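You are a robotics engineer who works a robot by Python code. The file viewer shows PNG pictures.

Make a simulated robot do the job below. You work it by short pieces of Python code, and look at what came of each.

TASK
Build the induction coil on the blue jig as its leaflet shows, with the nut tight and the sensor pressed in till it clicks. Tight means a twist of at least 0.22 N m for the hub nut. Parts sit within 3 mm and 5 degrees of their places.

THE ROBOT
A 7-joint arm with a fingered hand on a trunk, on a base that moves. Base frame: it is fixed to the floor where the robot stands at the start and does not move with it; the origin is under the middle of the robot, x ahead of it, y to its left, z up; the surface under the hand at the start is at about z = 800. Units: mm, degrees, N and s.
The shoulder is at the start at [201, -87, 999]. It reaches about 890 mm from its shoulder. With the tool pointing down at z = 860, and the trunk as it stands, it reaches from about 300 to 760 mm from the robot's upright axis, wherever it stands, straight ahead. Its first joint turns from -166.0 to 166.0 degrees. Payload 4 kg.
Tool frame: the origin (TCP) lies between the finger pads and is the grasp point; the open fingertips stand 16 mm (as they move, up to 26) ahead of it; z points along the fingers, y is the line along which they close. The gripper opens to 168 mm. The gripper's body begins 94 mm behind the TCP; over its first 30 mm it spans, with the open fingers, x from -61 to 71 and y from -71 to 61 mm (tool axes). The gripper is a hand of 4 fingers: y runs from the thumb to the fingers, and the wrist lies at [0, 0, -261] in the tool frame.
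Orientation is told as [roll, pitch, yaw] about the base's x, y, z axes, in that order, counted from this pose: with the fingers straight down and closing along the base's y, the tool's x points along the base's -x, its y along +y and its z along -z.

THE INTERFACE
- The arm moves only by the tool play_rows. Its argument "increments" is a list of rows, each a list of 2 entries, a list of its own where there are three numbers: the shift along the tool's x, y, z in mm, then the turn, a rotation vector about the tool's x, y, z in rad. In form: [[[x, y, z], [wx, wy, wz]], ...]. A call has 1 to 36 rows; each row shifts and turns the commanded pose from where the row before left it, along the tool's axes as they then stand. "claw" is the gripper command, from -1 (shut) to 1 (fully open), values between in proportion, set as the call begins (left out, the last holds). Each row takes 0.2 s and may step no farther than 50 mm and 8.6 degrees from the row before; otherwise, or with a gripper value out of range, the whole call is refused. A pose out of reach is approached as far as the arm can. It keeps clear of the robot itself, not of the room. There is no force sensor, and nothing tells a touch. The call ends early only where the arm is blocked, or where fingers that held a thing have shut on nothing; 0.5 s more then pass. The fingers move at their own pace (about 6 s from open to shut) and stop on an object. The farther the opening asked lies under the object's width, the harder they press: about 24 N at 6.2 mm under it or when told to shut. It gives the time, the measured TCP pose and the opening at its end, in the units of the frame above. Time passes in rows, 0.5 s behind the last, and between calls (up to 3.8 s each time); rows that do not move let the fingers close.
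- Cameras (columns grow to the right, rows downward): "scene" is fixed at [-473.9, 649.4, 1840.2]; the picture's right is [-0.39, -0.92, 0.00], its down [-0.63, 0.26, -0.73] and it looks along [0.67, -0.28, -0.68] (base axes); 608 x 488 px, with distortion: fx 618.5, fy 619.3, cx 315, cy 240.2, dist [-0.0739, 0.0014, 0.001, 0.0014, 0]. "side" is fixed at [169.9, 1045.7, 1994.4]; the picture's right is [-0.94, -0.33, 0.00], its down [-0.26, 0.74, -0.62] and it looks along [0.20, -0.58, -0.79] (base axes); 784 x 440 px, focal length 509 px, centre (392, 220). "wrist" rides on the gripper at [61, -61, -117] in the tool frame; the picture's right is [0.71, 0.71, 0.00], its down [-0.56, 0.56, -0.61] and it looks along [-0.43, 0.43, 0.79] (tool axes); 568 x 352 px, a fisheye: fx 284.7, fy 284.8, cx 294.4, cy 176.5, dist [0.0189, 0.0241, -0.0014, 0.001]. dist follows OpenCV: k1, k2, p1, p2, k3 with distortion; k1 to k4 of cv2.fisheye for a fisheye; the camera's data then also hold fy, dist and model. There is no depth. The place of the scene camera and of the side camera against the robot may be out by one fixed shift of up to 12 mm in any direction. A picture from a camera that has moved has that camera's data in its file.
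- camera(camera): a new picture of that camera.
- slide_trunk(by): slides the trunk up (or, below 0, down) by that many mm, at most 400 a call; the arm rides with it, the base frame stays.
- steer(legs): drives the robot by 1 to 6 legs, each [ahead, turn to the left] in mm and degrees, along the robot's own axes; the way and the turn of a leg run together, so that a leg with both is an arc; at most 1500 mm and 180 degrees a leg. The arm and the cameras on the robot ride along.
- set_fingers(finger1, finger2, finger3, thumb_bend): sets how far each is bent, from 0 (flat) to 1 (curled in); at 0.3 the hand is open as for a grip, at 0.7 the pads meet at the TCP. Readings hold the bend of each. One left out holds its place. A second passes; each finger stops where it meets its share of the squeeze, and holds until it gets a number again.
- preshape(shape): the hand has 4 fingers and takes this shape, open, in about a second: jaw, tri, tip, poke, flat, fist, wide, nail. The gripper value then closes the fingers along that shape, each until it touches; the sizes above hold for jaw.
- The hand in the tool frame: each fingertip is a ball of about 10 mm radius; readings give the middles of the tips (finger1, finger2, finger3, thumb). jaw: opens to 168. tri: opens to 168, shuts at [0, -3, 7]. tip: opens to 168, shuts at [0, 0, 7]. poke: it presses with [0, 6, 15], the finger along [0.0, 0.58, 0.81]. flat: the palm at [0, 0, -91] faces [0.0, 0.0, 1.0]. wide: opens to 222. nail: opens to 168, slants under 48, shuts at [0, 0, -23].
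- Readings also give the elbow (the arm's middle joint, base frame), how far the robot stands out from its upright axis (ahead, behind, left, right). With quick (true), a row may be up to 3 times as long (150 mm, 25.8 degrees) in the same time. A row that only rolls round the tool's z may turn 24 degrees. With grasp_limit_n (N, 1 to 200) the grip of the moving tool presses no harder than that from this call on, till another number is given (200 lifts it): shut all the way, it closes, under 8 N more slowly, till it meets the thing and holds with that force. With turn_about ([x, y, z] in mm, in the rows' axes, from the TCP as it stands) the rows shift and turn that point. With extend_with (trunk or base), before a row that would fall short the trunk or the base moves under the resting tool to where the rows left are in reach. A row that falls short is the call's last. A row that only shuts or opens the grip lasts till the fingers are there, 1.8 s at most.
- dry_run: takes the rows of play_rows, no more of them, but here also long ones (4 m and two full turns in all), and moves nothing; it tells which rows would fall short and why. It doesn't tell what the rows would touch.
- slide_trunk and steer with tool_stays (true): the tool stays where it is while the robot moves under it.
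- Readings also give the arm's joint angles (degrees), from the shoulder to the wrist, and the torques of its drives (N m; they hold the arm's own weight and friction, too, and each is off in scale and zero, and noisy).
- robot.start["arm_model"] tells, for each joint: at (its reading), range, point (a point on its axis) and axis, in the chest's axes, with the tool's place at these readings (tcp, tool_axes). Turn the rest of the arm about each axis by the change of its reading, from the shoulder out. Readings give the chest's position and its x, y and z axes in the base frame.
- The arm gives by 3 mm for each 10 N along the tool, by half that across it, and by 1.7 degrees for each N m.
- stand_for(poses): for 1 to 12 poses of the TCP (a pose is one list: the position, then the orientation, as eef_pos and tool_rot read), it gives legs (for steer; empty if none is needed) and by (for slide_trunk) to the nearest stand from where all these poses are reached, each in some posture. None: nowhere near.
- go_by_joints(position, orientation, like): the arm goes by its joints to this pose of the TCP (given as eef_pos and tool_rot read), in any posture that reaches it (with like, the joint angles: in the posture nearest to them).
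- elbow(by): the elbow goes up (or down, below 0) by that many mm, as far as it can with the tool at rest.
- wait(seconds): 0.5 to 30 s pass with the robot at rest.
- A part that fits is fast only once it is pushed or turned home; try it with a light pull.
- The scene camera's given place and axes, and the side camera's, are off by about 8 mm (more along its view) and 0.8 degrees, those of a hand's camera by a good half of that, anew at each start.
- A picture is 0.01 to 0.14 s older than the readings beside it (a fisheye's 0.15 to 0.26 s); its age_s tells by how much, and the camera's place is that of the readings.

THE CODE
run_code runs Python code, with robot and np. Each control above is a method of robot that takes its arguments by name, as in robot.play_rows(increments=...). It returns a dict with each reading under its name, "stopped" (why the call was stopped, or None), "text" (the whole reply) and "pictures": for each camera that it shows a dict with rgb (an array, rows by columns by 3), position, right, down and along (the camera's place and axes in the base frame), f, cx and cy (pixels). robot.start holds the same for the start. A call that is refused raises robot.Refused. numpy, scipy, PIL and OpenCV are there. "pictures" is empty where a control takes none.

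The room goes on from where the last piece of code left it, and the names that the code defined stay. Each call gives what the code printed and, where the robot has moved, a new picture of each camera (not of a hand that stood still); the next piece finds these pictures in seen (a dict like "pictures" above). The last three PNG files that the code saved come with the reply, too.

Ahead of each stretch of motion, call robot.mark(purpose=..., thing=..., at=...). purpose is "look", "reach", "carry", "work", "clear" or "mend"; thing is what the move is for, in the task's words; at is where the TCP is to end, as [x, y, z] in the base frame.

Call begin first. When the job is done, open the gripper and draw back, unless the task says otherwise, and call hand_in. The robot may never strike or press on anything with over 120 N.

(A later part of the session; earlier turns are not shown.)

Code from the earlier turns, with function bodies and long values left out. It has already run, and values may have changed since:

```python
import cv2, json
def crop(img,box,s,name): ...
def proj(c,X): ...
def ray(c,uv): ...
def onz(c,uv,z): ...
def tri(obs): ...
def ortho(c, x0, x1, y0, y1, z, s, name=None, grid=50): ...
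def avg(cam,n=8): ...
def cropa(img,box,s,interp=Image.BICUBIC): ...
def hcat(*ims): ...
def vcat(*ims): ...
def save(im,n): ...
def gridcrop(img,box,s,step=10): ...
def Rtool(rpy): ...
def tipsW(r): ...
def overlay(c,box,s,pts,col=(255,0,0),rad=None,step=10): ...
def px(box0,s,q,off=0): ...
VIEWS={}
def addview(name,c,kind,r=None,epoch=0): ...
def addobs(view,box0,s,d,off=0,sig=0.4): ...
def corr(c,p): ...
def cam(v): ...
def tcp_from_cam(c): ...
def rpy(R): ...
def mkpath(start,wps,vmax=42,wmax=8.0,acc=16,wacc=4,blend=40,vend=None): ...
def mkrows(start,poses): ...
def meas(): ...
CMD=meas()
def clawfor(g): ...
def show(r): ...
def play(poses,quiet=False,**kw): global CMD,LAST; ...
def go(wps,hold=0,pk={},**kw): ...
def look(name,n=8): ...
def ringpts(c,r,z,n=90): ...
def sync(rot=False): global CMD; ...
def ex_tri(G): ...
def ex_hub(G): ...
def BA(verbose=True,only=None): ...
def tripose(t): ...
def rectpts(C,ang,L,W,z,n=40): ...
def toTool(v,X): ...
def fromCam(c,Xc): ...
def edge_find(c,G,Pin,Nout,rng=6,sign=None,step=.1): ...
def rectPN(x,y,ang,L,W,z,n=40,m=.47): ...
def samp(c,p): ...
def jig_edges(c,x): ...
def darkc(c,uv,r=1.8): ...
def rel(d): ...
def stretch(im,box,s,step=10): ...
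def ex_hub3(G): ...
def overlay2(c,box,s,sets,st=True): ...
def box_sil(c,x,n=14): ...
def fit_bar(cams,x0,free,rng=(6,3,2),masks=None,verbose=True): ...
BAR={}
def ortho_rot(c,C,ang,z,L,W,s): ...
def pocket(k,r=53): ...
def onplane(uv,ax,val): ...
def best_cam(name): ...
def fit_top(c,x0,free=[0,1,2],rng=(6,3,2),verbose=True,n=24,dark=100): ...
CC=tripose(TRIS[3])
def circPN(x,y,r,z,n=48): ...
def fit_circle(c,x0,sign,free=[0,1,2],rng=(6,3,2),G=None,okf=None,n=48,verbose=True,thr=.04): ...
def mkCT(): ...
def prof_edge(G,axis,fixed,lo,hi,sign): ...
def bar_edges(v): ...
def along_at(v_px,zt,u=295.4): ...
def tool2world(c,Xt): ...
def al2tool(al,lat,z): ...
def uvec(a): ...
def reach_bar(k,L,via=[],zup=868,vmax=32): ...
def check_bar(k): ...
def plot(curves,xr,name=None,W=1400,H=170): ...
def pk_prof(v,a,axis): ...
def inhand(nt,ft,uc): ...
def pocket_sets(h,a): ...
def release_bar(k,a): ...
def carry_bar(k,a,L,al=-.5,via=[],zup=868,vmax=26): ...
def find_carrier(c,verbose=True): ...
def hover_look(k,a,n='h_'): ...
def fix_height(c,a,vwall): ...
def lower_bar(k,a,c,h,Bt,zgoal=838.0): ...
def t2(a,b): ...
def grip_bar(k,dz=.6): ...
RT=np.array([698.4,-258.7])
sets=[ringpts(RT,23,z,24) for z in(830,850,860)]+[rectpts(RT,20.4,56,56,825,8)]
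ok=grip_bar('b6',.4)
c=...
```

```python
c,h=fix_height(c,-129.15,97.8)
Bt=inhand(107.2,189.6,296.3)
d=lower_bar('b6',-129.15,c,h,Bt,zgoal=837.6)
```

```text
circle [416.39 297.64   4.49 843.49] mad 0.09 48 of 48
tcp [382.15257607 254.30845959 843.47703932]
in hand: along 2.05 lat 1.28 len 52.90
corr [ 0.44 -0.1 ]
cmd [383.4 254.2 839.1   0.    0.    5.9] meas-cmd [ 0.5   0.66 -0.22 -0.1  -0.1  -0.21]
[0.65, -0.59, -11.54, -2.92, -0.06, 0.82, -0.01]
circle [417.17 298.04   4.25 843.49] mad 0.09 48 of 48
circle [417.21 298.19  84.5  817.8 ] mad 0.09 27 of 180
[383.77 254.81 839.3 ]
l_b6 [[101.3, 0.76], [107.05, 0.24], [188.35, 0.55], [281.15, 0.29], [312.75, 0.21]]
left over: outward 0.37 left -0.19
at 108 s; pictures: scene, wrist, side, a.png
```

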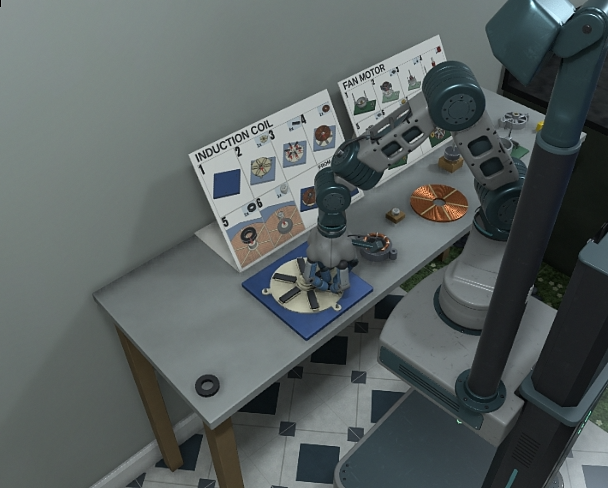

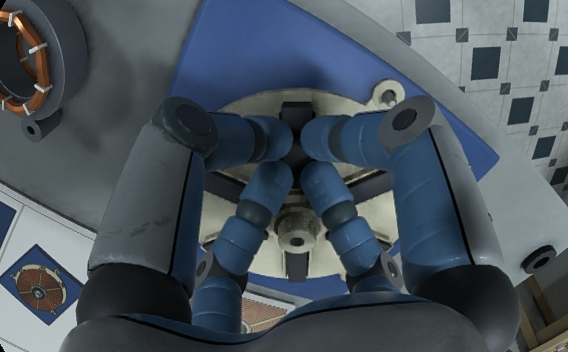

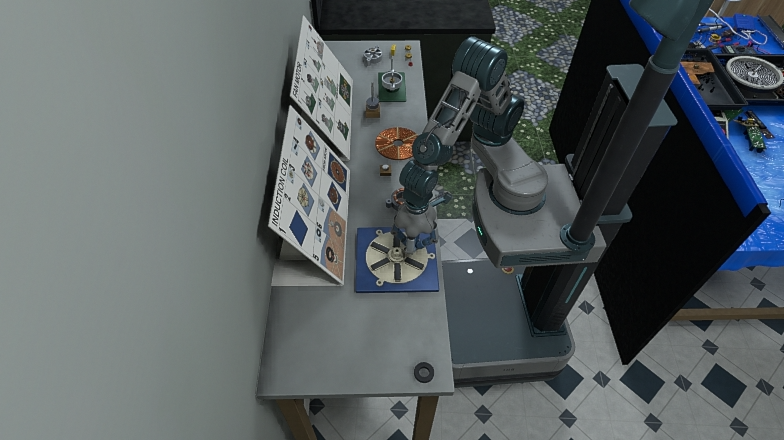

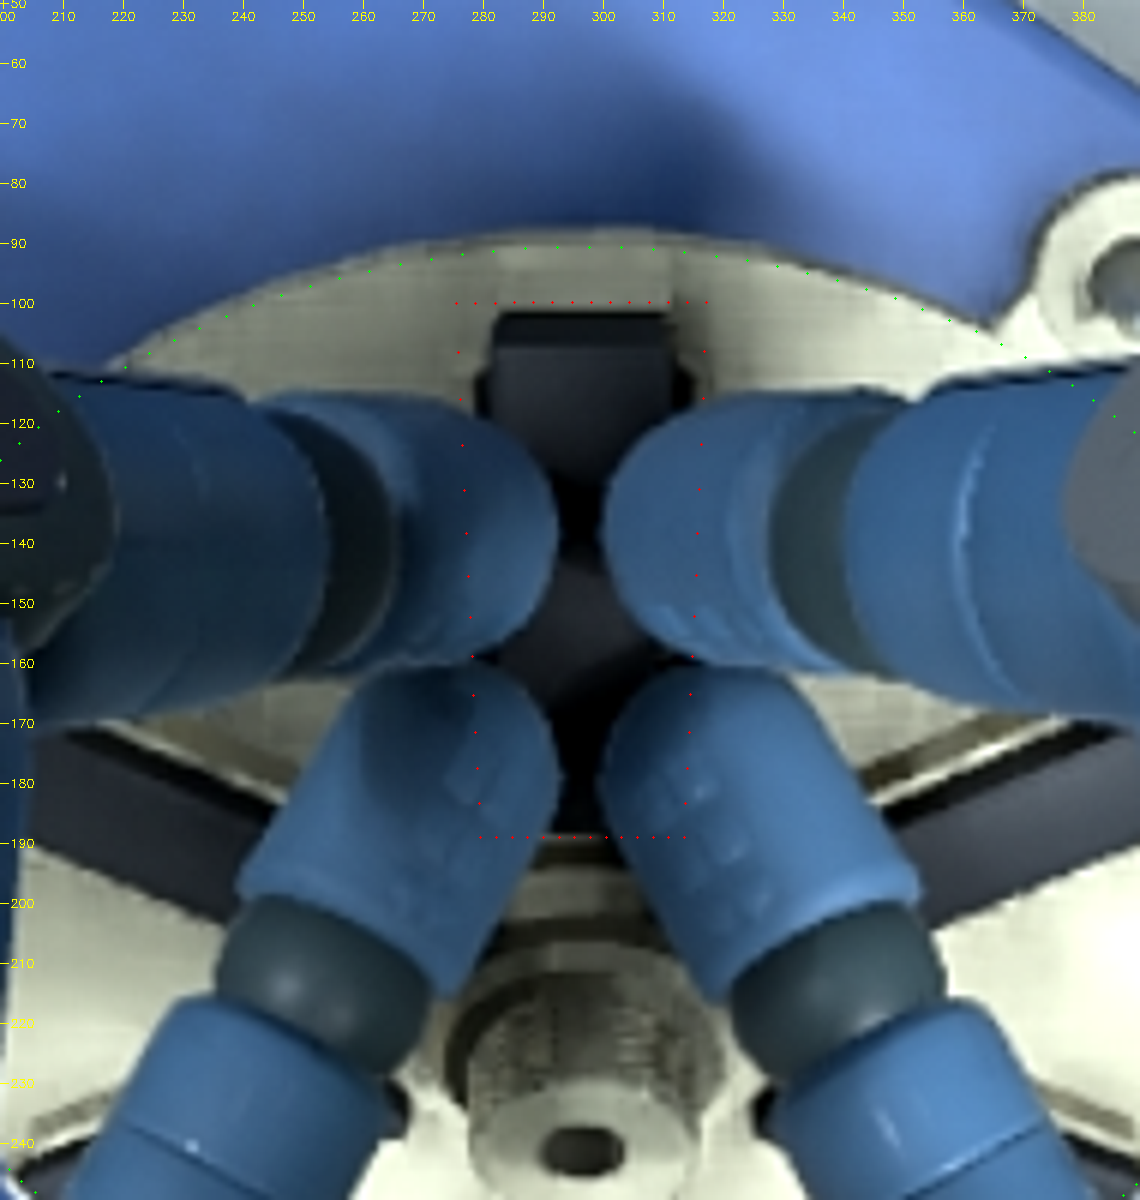

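```python
release_bar('b6',-129.15)
def coil_fit(c,x0,free=[0,1,2]):
    im=np.asarray(c['rgb'],float);G=(im[...,0]-im[...,2])/(im.sum(2)+20)*3
    return fit_circle(c,x0,-1,G=G,n=180,free=free,okf=lambda a,b,P,N:(a[:,0]>1.25*a[:,2])&(b[:,2]<1.3*b[:,0])&(b[:,0]<b[:,2]*1.05)&(((c['position']-P)*N).sum(1)<10))
for v in('a_b4','g_b4','g_b6','w0'): coil_fit(best_cam(v),[565,-141,77,806],[0,1])
for v in('scene3','side1'): coil_fit(cam(v),[565,-141,77,806])
def orth2(v,C,z,L,s):
    c=best_cam(v) if VIEWS[v]['kind']=='wrist' else cam(v);im=ortho_rot(c,C,-90,z,L,L,s);cv2.circle(im,(int(L/2*s),int(L/2*s)),int(77*s),(0,255,0),1);return im
save(vcat(hcat(*[orth2(v,[565,-141],806,180,3) for v in('a_b4','g_b4','g_b6')]),hcat(*[orth2(v,[565,-141],806,180,3) for v in('w0','g_b5','scene3')])),'a.png')
```

```text
cmd [383.4 254.2 839.1   0.    0.    5.9] meas-cmd [-0.03  0.13 -0.57 -0.21 -0.16 -0.23]
circle [416.46 298.35   4.35 843.49] mad 0.21 48 of 48
[382.55389773 253.79239585 838.97552378]
r_b6 [[103.95, 0.72], [108.35, 0.51], [188.8, 0.5], [282.4, 0.21], [312.5, 0.29]]
ends r [79.26 27.2 ]
circle [ 566.14 -142.58   77.    806.  ] mad 0.10 53 of 180
circle [ 566.47 -140.88   77.    806.  ] mad 0.18 50 of 180
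circle [ 566.26 -137.78   77.    806.  ] mad 0.09 39 of 180
circle [ 563.5  -138.51   77.    806.  ] mad 0.10 53 of 180
circle [ 562.03 -138.32   75.69  806.  ] mad 0.10 94 of 180
circle [ 563.21 -137.6    75.49  806.  ] mad 0.10 94 of 180
at 109 s; pictures: scene, wrist, side, b.png, a.png
```

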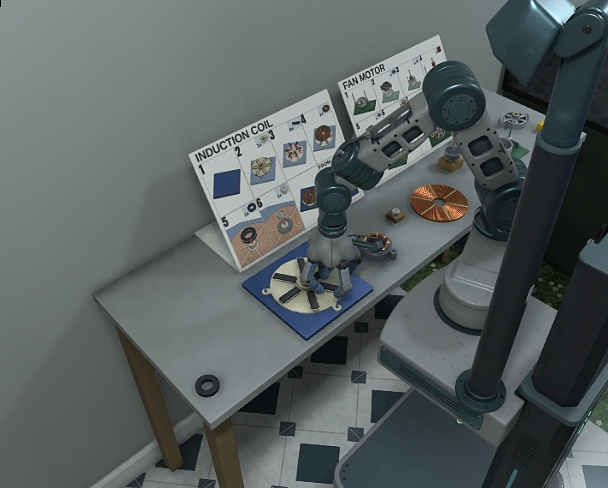

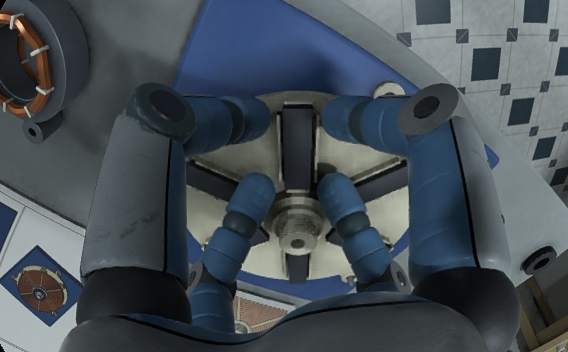

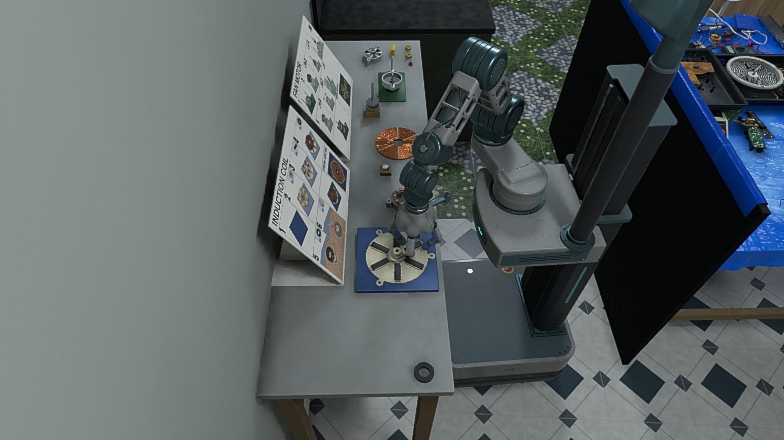

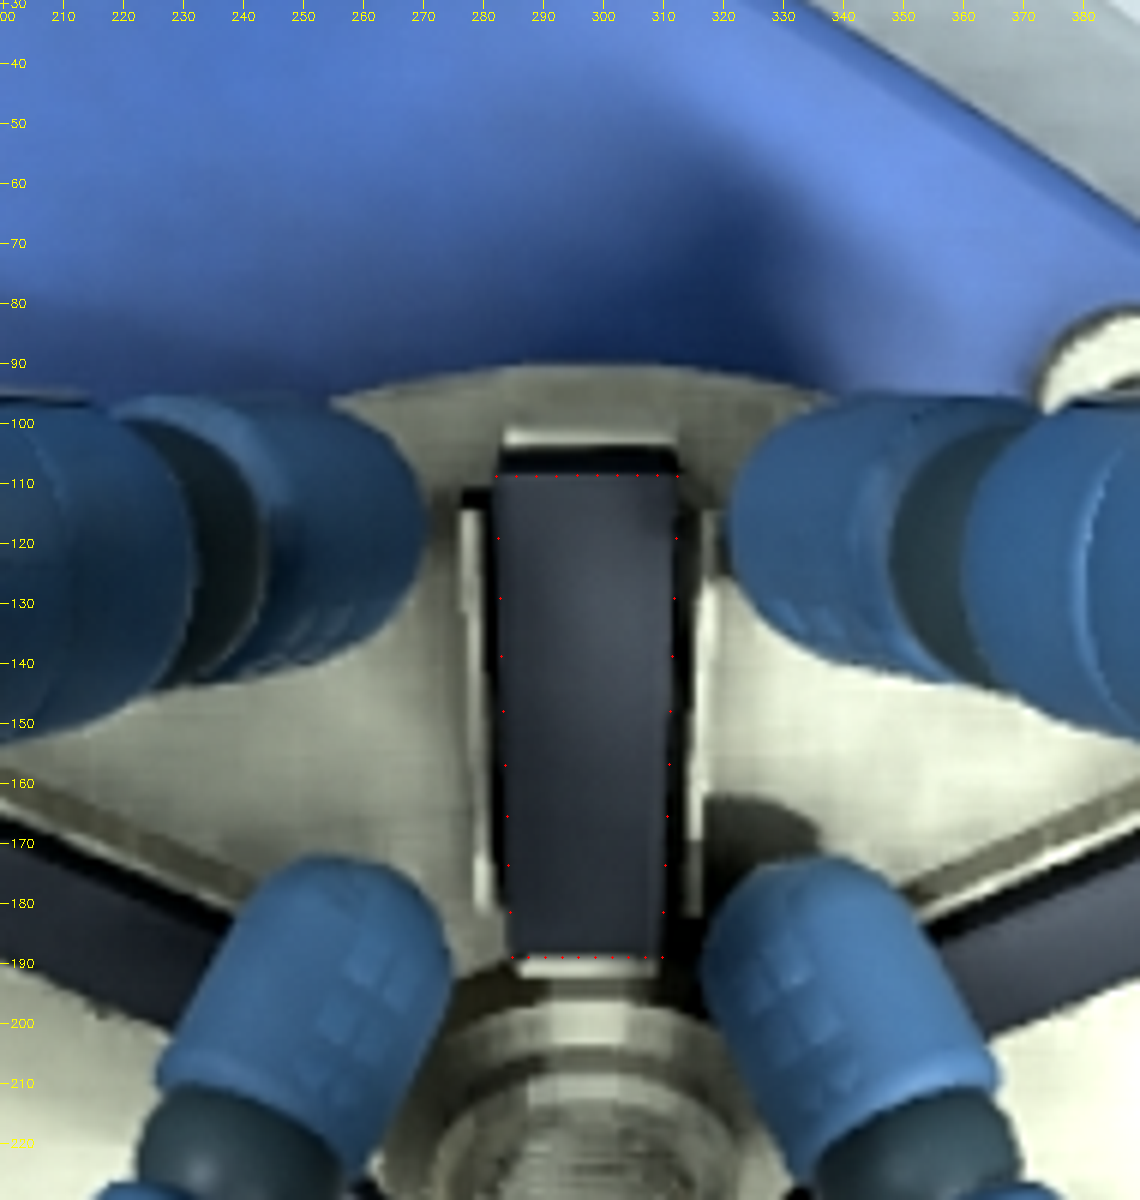

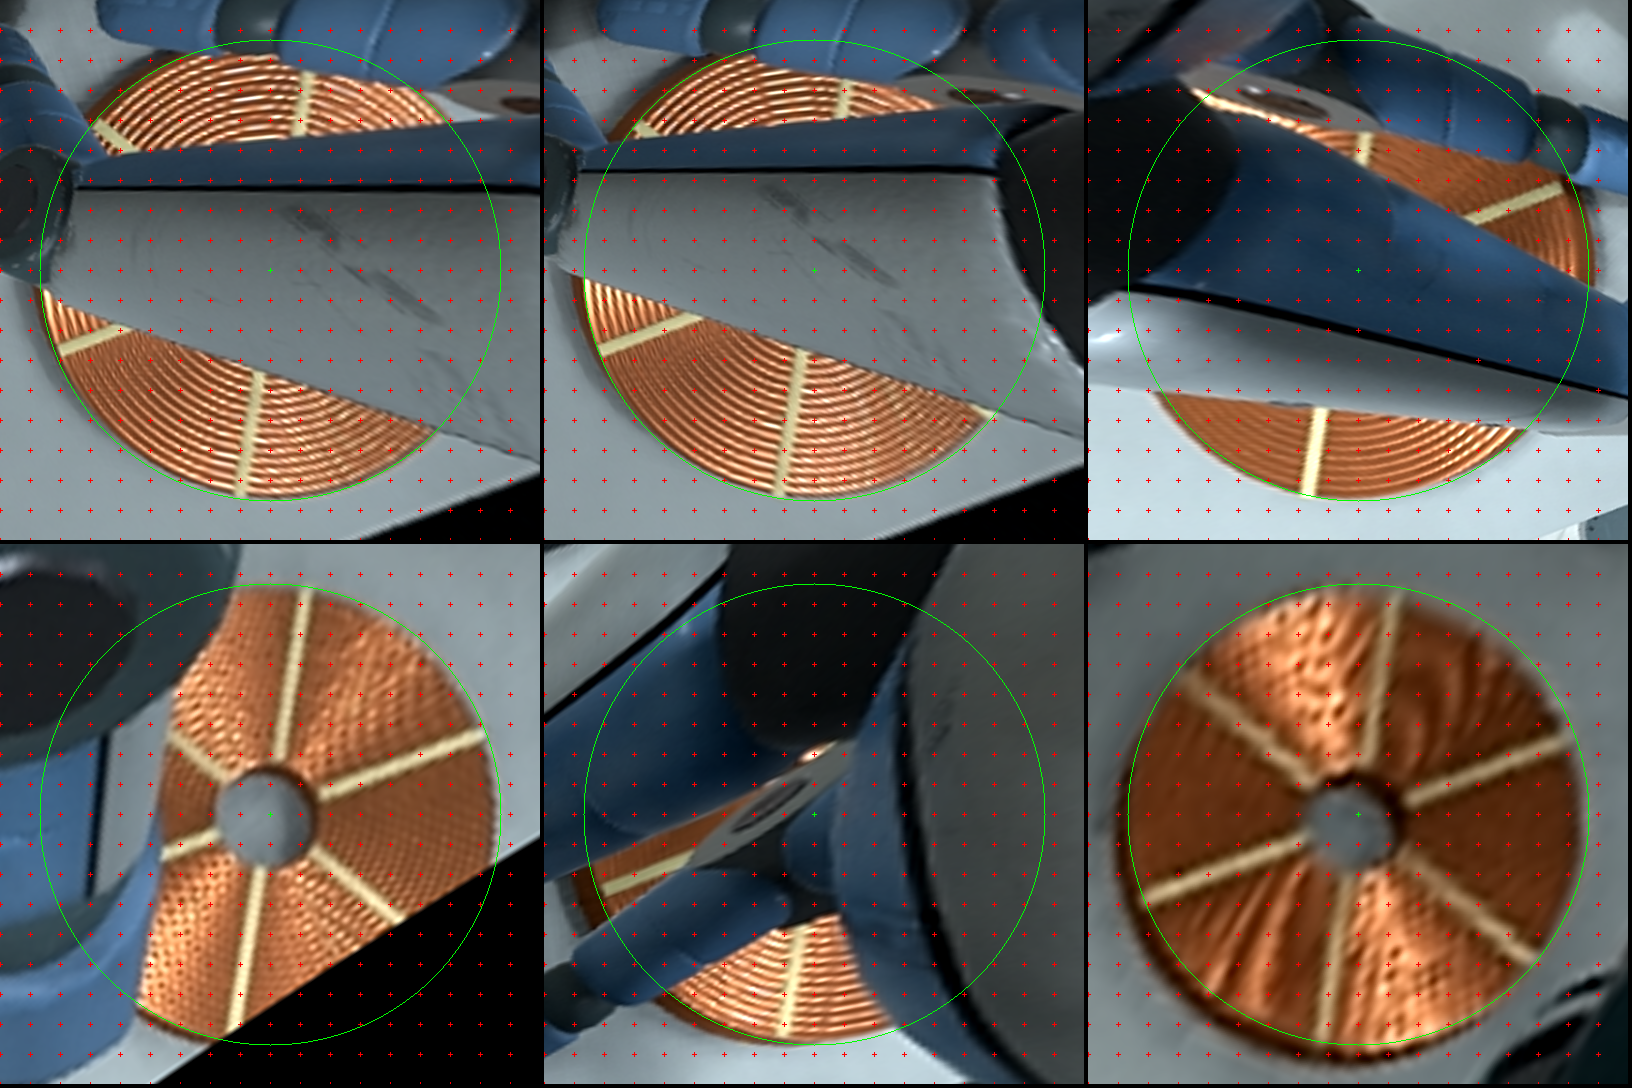

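```python
robot.mark(purpose='reach',thing='coil',at=[564.5,-139.7,817])
up=CMD.copy();up[2]=888
r=go([up,[564.3,-139.7,878,0,0,5.85],[564.3,-139.7,816.5,0,0,5.85]],pk=dict(vmax=32,acc=9,blend=22,vend=3),hold=3,claw=1)
look('g_coil');c=best_cam('g_coil');print(c['tcp']);xc=coil_fit(c,[564.5,-139.7,76,806.5])
save(overlay2(c,(60,0,530,290),3.2,[ringpts(xc,xc[2],806.5,60)]),'a.png')
```

```text
{'time_s': 113.9, 'stopped': None, 'eef_pos': [562.1, -139.8, 819.3], 'tool_rot': [0.1, -0.1, 5.8], 'finger_gap': 167.3, 'bend': [0.3, 0.3, 0.3, 0.3], 'fingertips': [[93.3, 0.2, 6.8], [0.1, 92.7, 5.8], [-94.3, -0.1, 7.1], [0.0, -93.6, 6.5]], 'joint angles': [100.6, -72.7, 31.5, 110.6, -0.1, 37.8, -99.4], 'joint torques': [0.21, -0.33, -13.93, -4.67, 0.01, 0.04, -0.04], 'trunk travel left (down, up)': [-563.0, 27.0]}
cmd [ 564.3 -139.7  816.5    0.     0.     5.8] meas-cmd [-2.05 -0.29  2.08 -0.03  0.07 -0.11]
[ 562.22539273 -139.74547109  818.64230715]
circle [ 563.82 -139.65   76.    806.5 ] mad 0.19 159 of 180
at 114 s; pictures: scene, wrist, side, a.png
```

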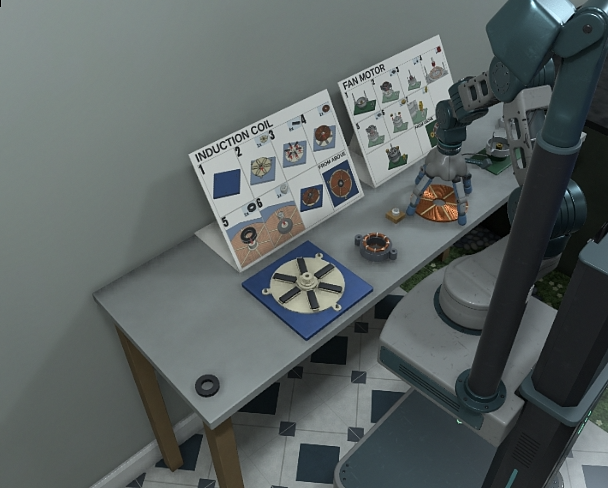

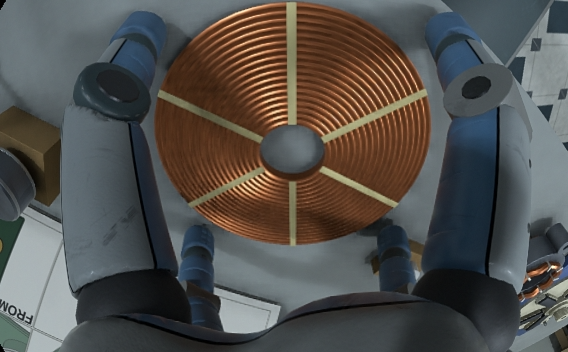

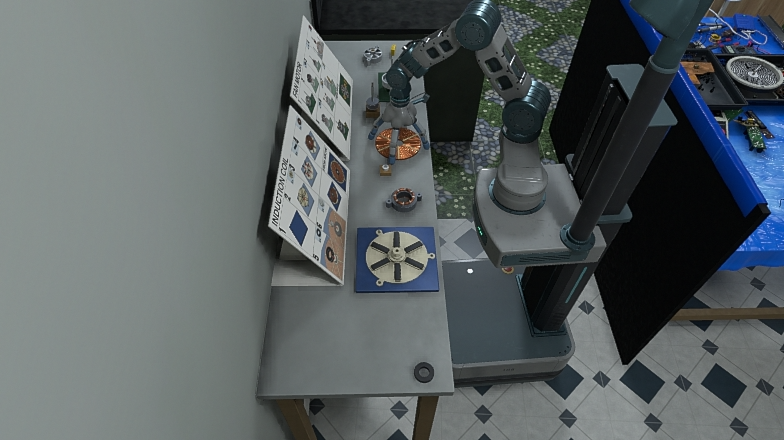

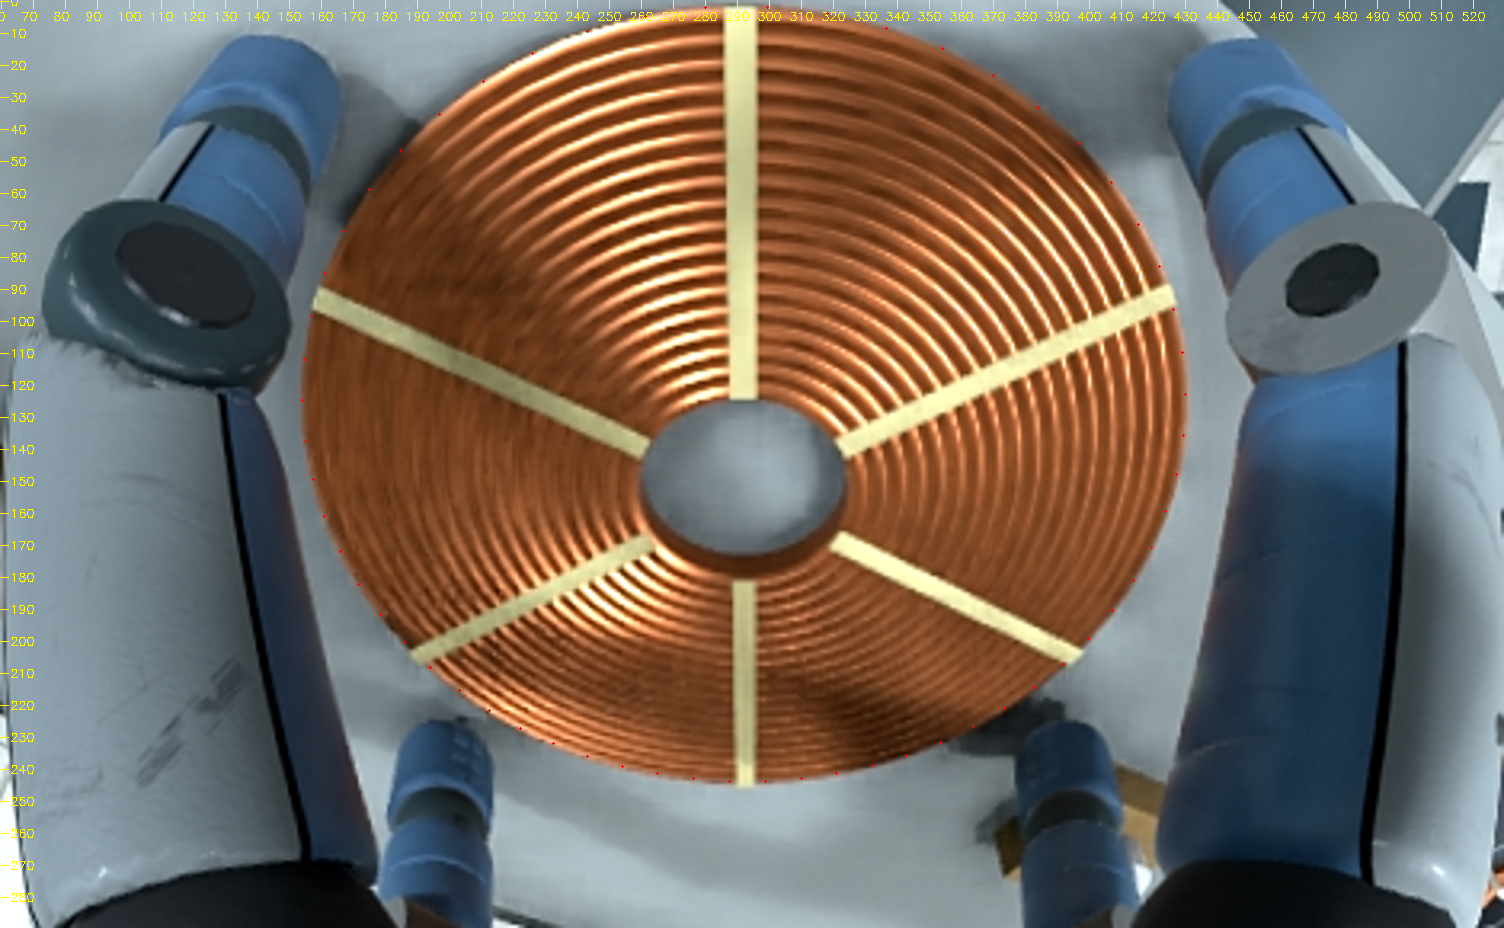

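```python
a=rel([.6,0,.5,0,0,0])
r=play([a,a,a],claw=-1,grasp_limit_n=12)
look('c_coil')
robot.mark(purpose='carry',thing='coil',at=[CC[0],CC[1],842])
r=go([rel([0,0,22,0,0,0])],pk=dict(vmax=8,acc=3),hold=3)
look('u_coil');c=best_cam('u_coil');print(c['tcp']);xc=coil_fit(c,[*c['tcp'][:2],76,c['tcp'][2]-12.2],[0,1,3])
save(hcat(stretch(cam('c_coil')['rgb'],(110,0,480,270),2.1),overlay2(c,(110,0,480,270),2.1,[ringpts(xc,xc[2],xc[3],60)])),'a.png')
```

```text
{'time_s': 116.3, 'stopped': None, 'eef_pos': [563.2, -140.1, 823.0], 'tool_rot': [0.1, -0.1, 5.8], 'finger_gap': 126.4, 'bend': [0.42, 0.42, 0.41, 0.4], 'fingertips': [[69.6, 0.1, 7.7], [-0.8, 69.2, 8.4], [-69.7, -0.5, 8.3], [0.3, -69.8, 6.9]], 'joint angles': [100.5, -72.5, 31.0, 110.3, -0.1, 38.7, -99.6], 'joint torques': [-0.12, 0.53, -9.47, -3.45, 0.15, -0.23, -0.02], 'trunk travel left (down, up)': [-563.0, 27.0]}
cmd [ 564.9 -139.7  817.     0.     0.     5.8] meas-cmd [-1.41 -0.57  6.22 -0.07 -0.09  0.06]
{'time_s': 117.4, 'stopped': 'stopped in row 5: the held thing left the tool; the commanded pose is now the measured one', 'eef_pos': [563.8, -139.2, 837.1], 'tool_rot': [0.0, -0.1, 5.8], 'finger_gap': 88.4, 'bend': [0.5, 0.52, 0.5, 0.48], 'fingertips': [[51.1, -0.2, 7.0], [-0.2, 47.5, 5.7], [-51.9, -0.3, 6.7], [-0.2, -57.6, 7.0]], 'joint angles': [100.3, -72.3, 28.8, 110.5, -0.1, 40.7, -99.5], 'joint torques': [-0.19, 0.08, -13.39, -5.06, 0.01, 0.07, -0.04], 'trunk travel left (down, up)': [-563.0, 27.0]}
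STOPPED time_s: 117.4
eef_pos: [563.8, -139.2, 837.1]
tool_rot: [0.0, -0.1, 5.8]
finger_gap: 88.4
shape: jaw
bend: [0.5, 0.52, 0.5, 0.48]
fingertips: [[51.1, -0.2, 7.0], [-0.2, 47.5, 5.7], [-51.9, -0.3, 6.7], [-0.2, -57.6, 7.0]]
joint angles: [100.3, -72.3, 28.8, 110.5, -0.1, 40.7, -99.5]
joint torques: [-0.19, 0.08, -13.39, -5.06, 0.01, 0.07, -0.04]
elbow: [349.6, -126.6, 1289.9]
joints allow a turn about the tool's z of: [280.0, -70.0]
trunk travel left (down, up): [-563.0, 27.0]
robot x, y, heading: [98.5, 22.9, 24.3]
stands out: [448.0, 255.0, 267.0, 429.0]
chest position: [98.0, 20.8, 1079.5]
chest axes: [[0.9121, 0.4099, 0.0001], [-0.4099, 0.9121, 0.0], [0.0, -0.0001, 1.0]]
stopped in row 5: the held thing left the tool; the commanded pose is now the measured one
cmd [ 564.9 -139.7  839.     0.     0.     5.8] meas-cmd [-1.16 -0.86 -2.3  -0.01 -0.01 -0.04]
[ 563.892138   -139.67267942  836.4916232 ]
circle [ 564.21 -138.87   76.    806.28] mad 0.16 113 of 180
at 119 s; pictures: scene, wrist, side, a.png
```

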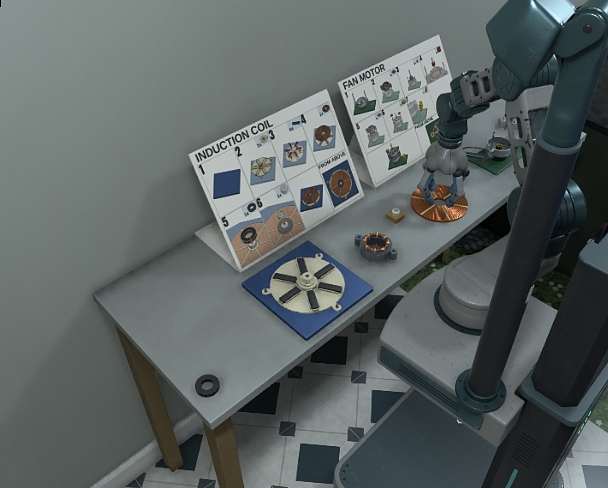

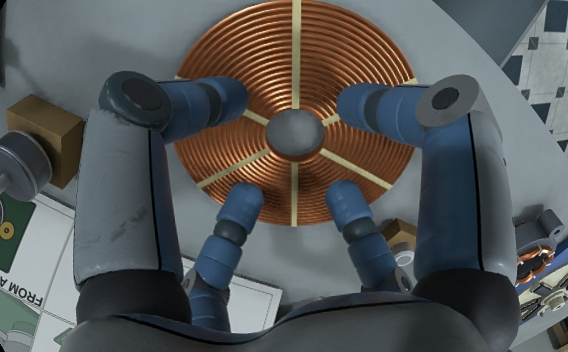

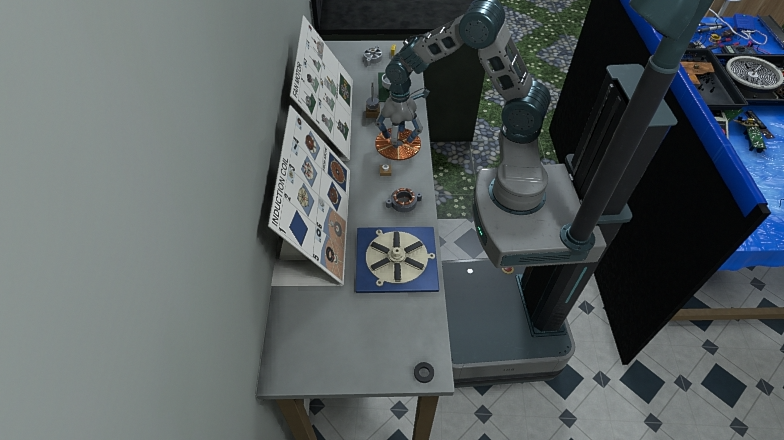

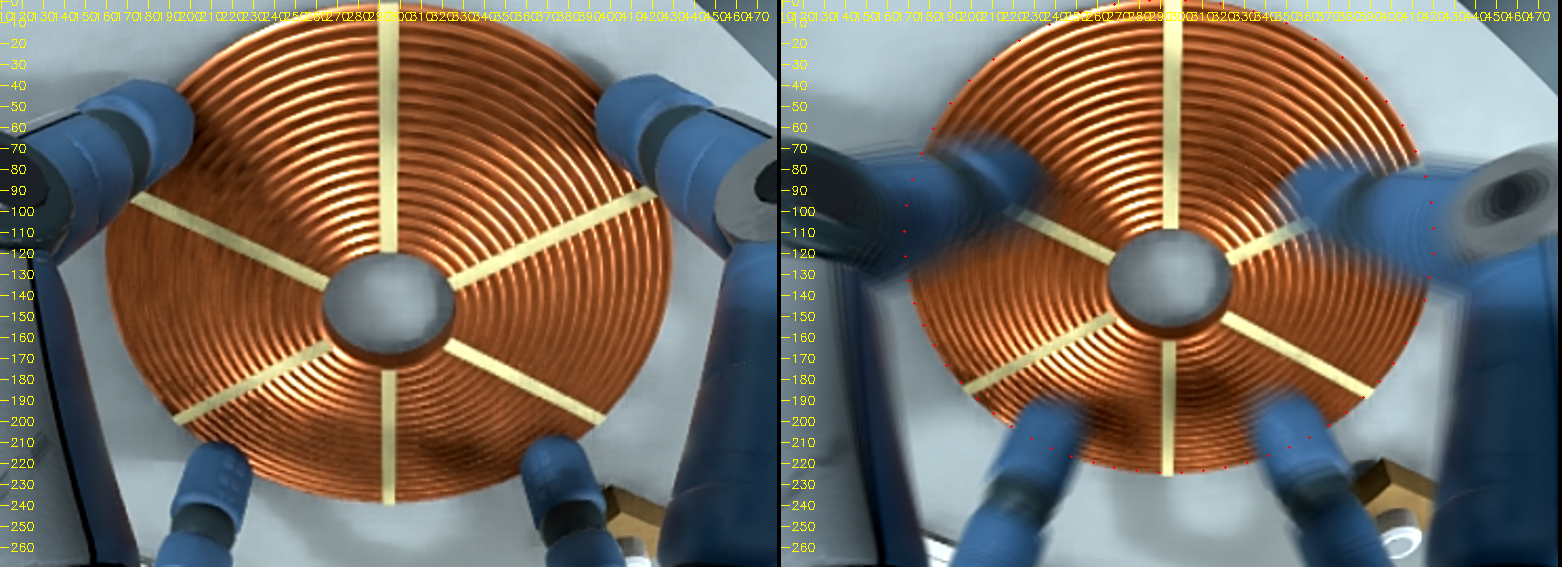

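```python
m=meas();print(m);CMD[:3]=[563.8,-139.8,836.6];CMD[5]=5.8
robot.mark(purpose='mend',thing='coil',at=[564.2,-139.2,816])
A=np.array([564.4,-139.3,832,0,0,5.8]);B=A.copy();B[2]=813.6
r=play([CMD+(A-CMD)*t for t in np.linspace(0,1,13)[1:]]+[A],claw=1)
if r['finger_gap']<160: r=play([A],claw=1)
if r['finger_gap']>160:
    r=go([B],pk=dict(vmax=6,acc=4,vend=2),hold=3)
    look('g_coil2');c=best_cam('g_coil2');print(c['tcp']);xc=coil_fit(c,[564.5,-139.7,76,806.5],[0,1,3])
    save(stretch(c['rgb'],(90,0,500,290),3.6),'a.png')
```

```text
[ 563.884276   -140.44535883  836.4832464    -0.00347842    0.01226054    5.81270259]
{'time_s': 123.8, 'stopped': None, 'eef_pos': [565.4, -140.5, 830.4], 'tool_rot': [0.1, -0.1, 5.8], 'finger_gap': 167.6, 'bend': [0.3, 0.3, 0.3, 0.3], 'fingertips': [[92.3, -0.1, 7.0], [-1.1, 94.1, 6.5], [-94.1, -0.6, 6.9], [-0.4, -94.2, 5.5]], 'joint angles': [100.0, -72.0, 29.7, 110.3, -0.1, 40.0, -99.5], 'joint torques': [0.05, -0.37, -13.75, -4.78, 0.04, -0.01, -0.03], 'trunk travel left (down, up)': [-563.0, 27.0]}
cmd [ 564.4 -139.3  832.     0.     0.     5.8] meas-cmd [ 0.78 -0.58  0.01  0.01  0.   -0.05]
{'time_s': 125.6, 'stopped': None, 'eef_pos': [564.3, -139.0, 814.8], 'tool_rot': [0.1, -0.1, 5.8], 'finger_gap': 167.6, 'bend': [0.3, 0.3, 0.3, 0.29], 'fingertips': [[93.7, -0.3, 6.7], [-1.1, 94.1, 6.5], [-94.1, -0.6, 6.9], [-0.4, -94.2, 5.5]], 'joint angles': [99.7, -71.7, 32.1, 110.6, -0.1, 37.3, -99.6], 'joint torques': [-0.33, 0.23, -11.98, -4.05, -0.03, 0.21, -0.06], 'trunk travel left (down, up)': [-563.0, 27.0]}
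cmd [ 564.4 -139.3  813.6    0.     0.     5.8] meas-cmd [ 1.81 -1.89  2.42  0.01 -0.01 -0.07]
[ 565.30505537 -139.94335111  815.10914806]
circle [ 564.18 -139.39   76.    806.67] mad 0.20 153 of 180
at 126 s; pictures: scene, wrist, side, a.png
```

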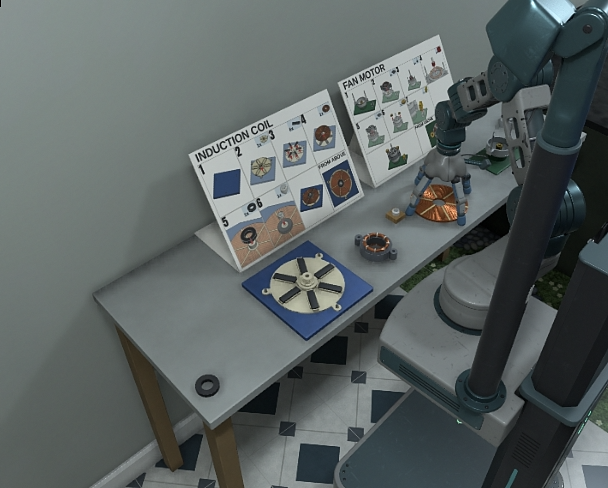

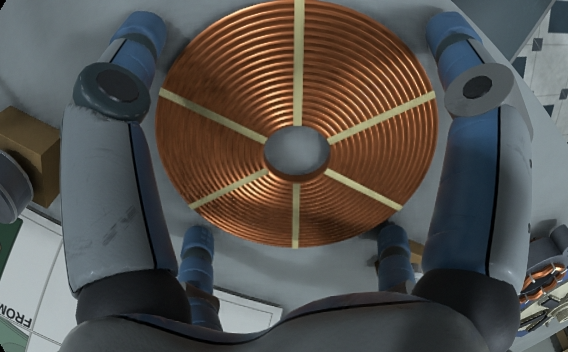

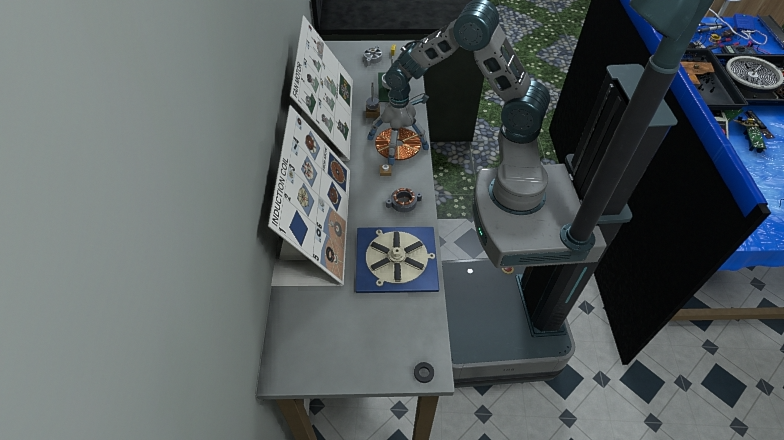

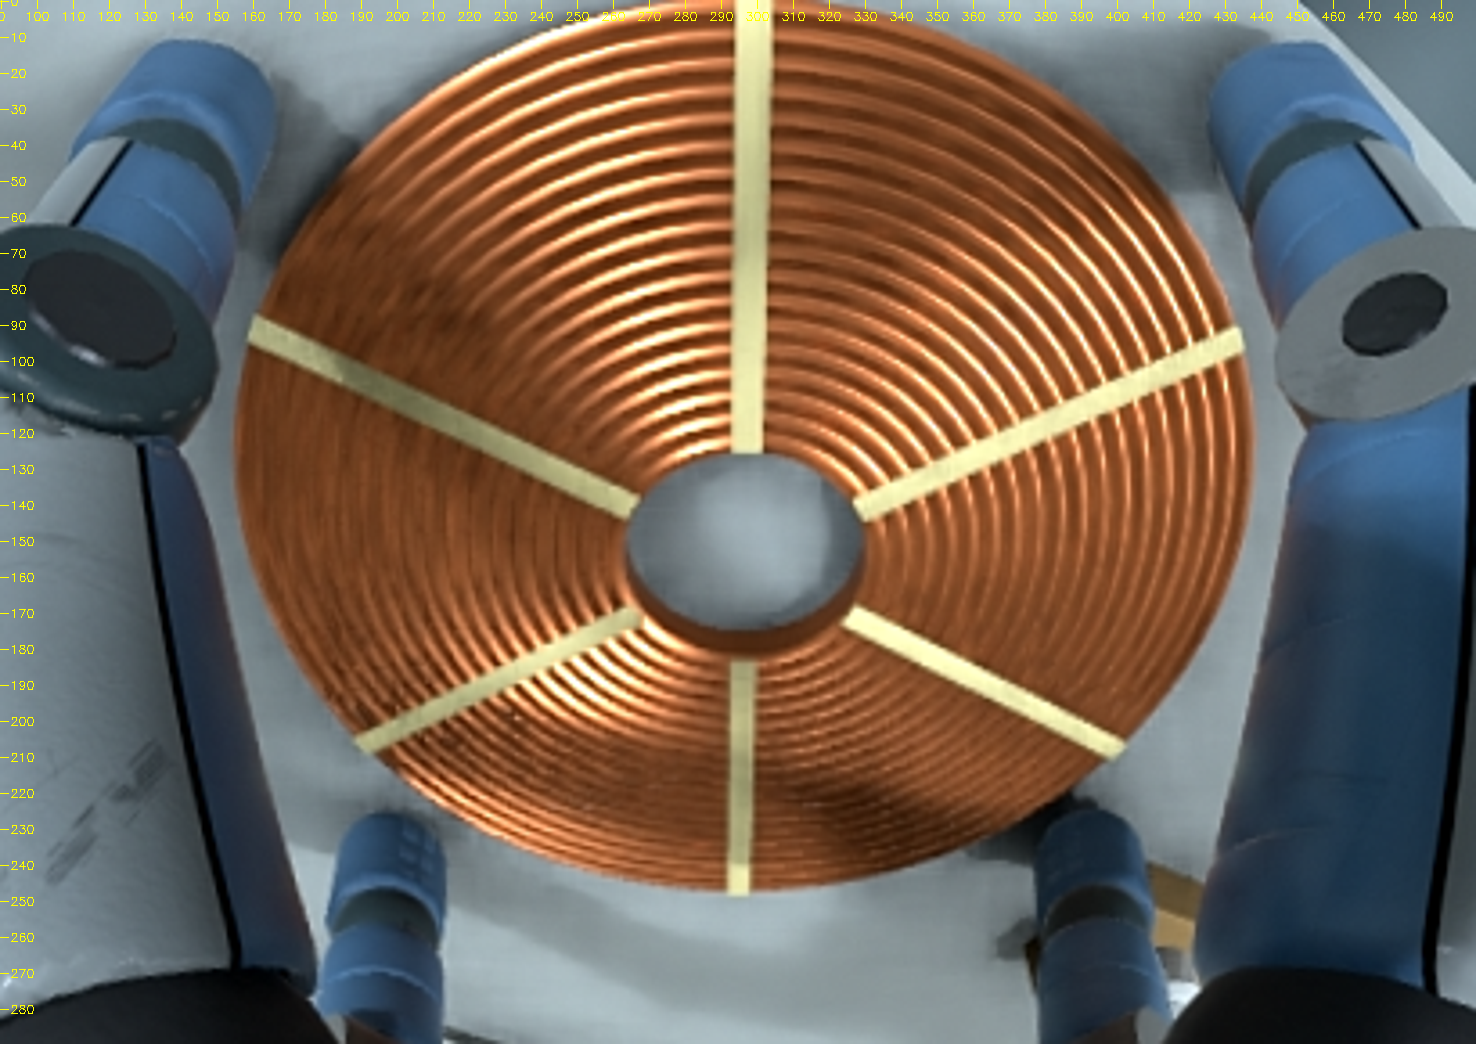

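```python
a=rel([-.3,.2,.4,0,0,0])
r=play([a,a,a],claw=clawfor(140),grasp_limit_n=7)
look('c_coil2');c=best_cam('c_coil2');print(c['tcp']);xc=coil_fit(c,[564.5,-139.7,76,806.5],[0,1,3])
save(stretch(c['rgb'],(90,0,500,290),3.6),'a.png')
```

```text
{'time_s': 126.9, 'stopped': None, 'eef_pos': [563.9, -138.6, 815.3], 'tool_rot': [0.2, -0.2, 5.7], 'finger_gap': 146.3, 'bend': [0.35, 0.35, 0.36, 0.36], 'fingertips': [[82.2, 0.2, 7.3], [-0.5, 82.1, 7.4], [-81.8, -0.3, 8.1], [-0.1, -81.4, 6.6]], 'joint angles': [99.7, -71.7, 31.9, 110.7, -0.2, 37.3, -99.5], 'joint torques': [0.21, -0.11, -12.14, -4.18, -0.13, 0.12, -0.1], 'trunk travel left (down, up)': [-563.0, 27.0]}
cmd [ 564.1 -139.1  814.     0.     0.     5.8] meas-cmd [ 1.75 -1.59  2.49  0.11 -0.07 -0.09]
[ 564.92463486 -139.49594777  815.59744997]
circle [ 563.97 -138.81   76.    806.66] mad 0.15 132 of 180
at 127 s; pictures: scene, wrist, side, a.png
```

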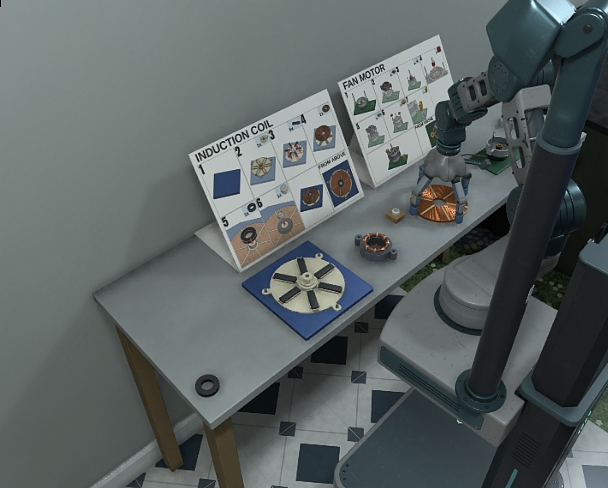

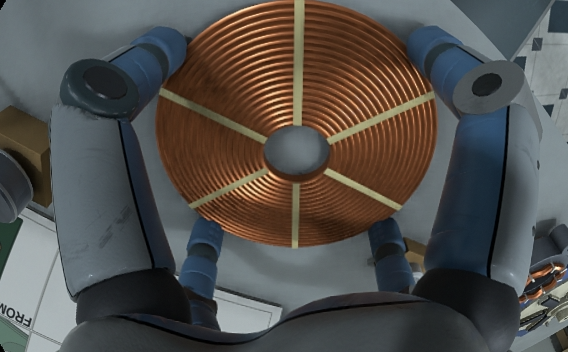

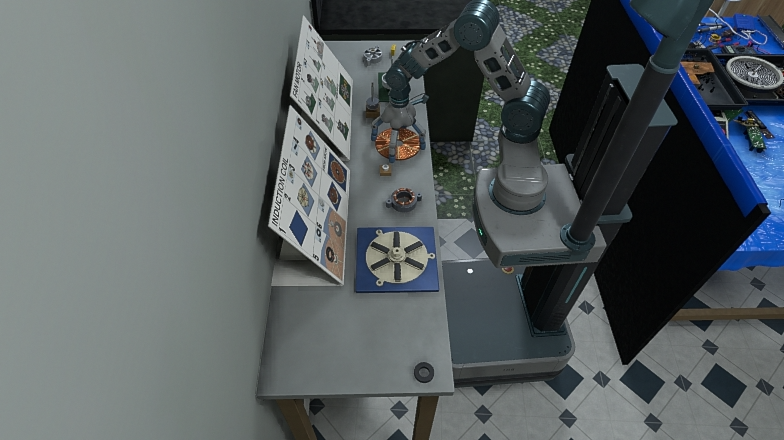

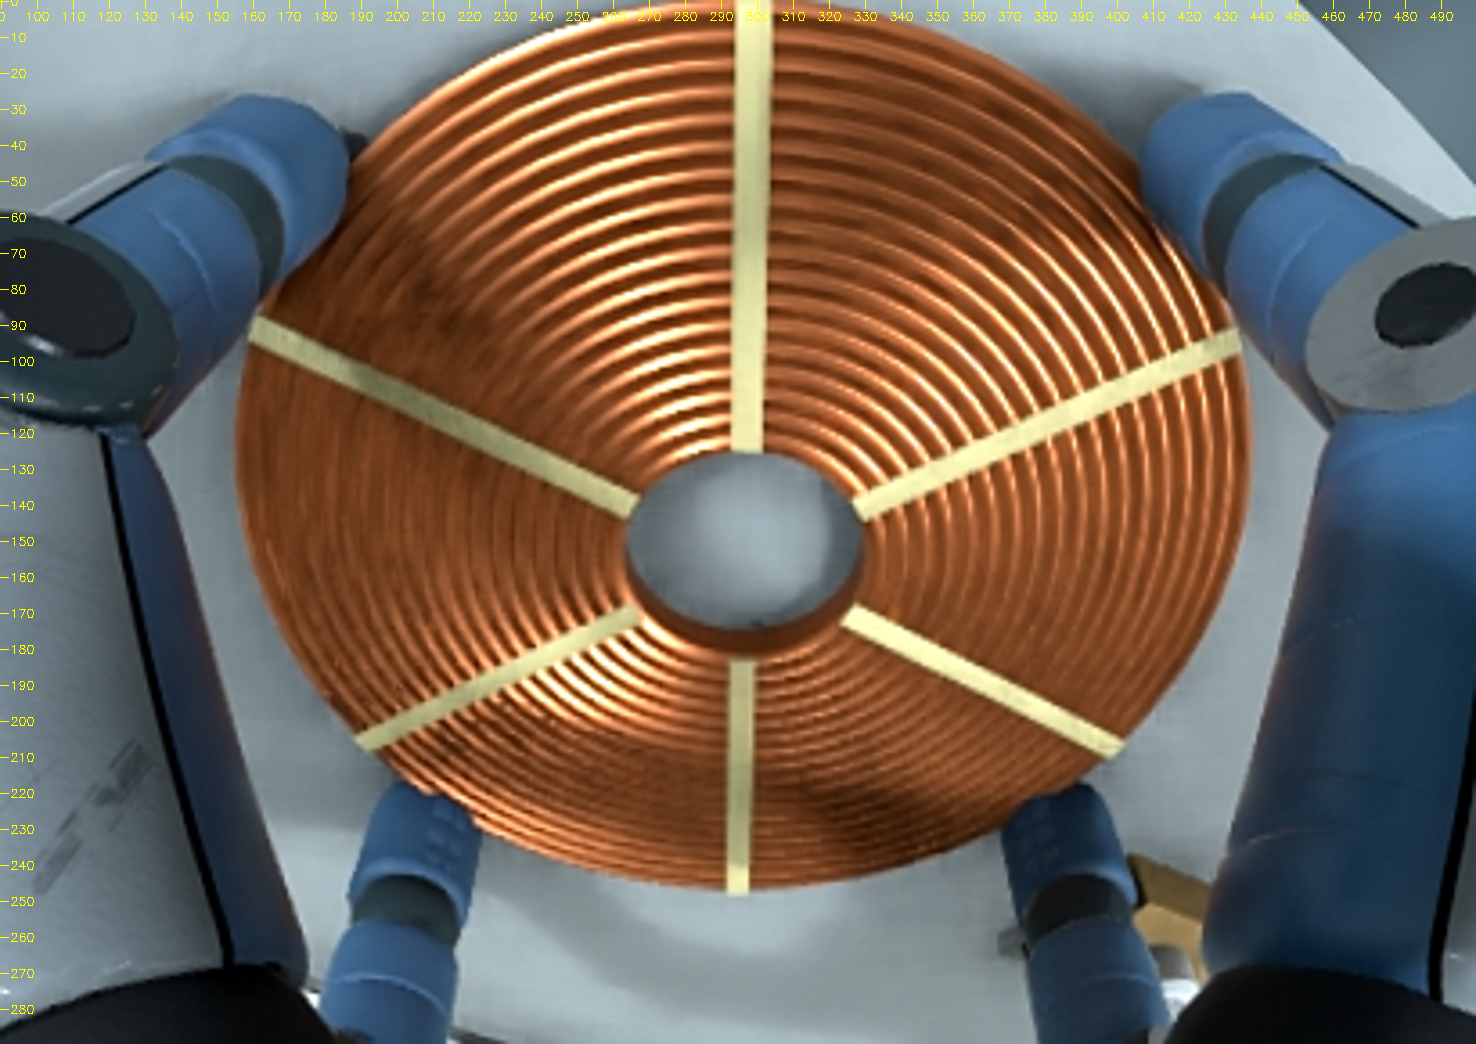

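```python
robot.mark(purpose='carry',thing='coil',at=[CC[0],CC[1],840])
r=go([rel([0,0,13,0,0,0])],pk=dict(vmax=5,acc=2),hold=3)
look('u_coil2');c=best_cam('u_coil2');print(c['tcp']);xc=coil_fit(c,[564.5,-139.7,76,c['tcp'][2]-9.5],[0,1,3]);print('below tcp',c['tcp'][2]-xc[3])
save(stretch(c['rgb'],(90,0,500,290),3.6),'a.png')
```

```text
{'time_s': 128.6, 'stopped': None, 'eef_pos': [563.0, -140.1, 826.3], 'tool_rot': [0.1, -0.1, 5.8], 'finger_gap': 147.7, 'bend': [0.35, 0.35, 0.36, 0.35], 'fingertips': [[82.2, 0.2, 7.3], [-0.5, 82.1, 7.4], [-81.8, -0.3, 8.1], [-0.1, -81.4, 6.6]], 'joint angles': [99.6, -71.6, 30.1, 110.9, -0.1, 38.9, -99.6], 'joint torques': [0.22, -0.29, -14.93, -5.8, 0.01, 0.01, -0.02], 'trunk travel left (down, up)': [-563.0, 27.0]}
cmd [ 564.1 -139.1  827.     0.     0.     5.8] meas-cmd [ 1.34 -1.05 -0.55  0.1  -0.05 -0.12]
[ 564.27023434 -139.97744573  826.07732989]
circle [ 563.27 -139.07   76.    816.48] mad 0.13 130 of 180
below tcp 9.59945826423359
at 129 s; pictures: scene, wrist, side, a.png
```

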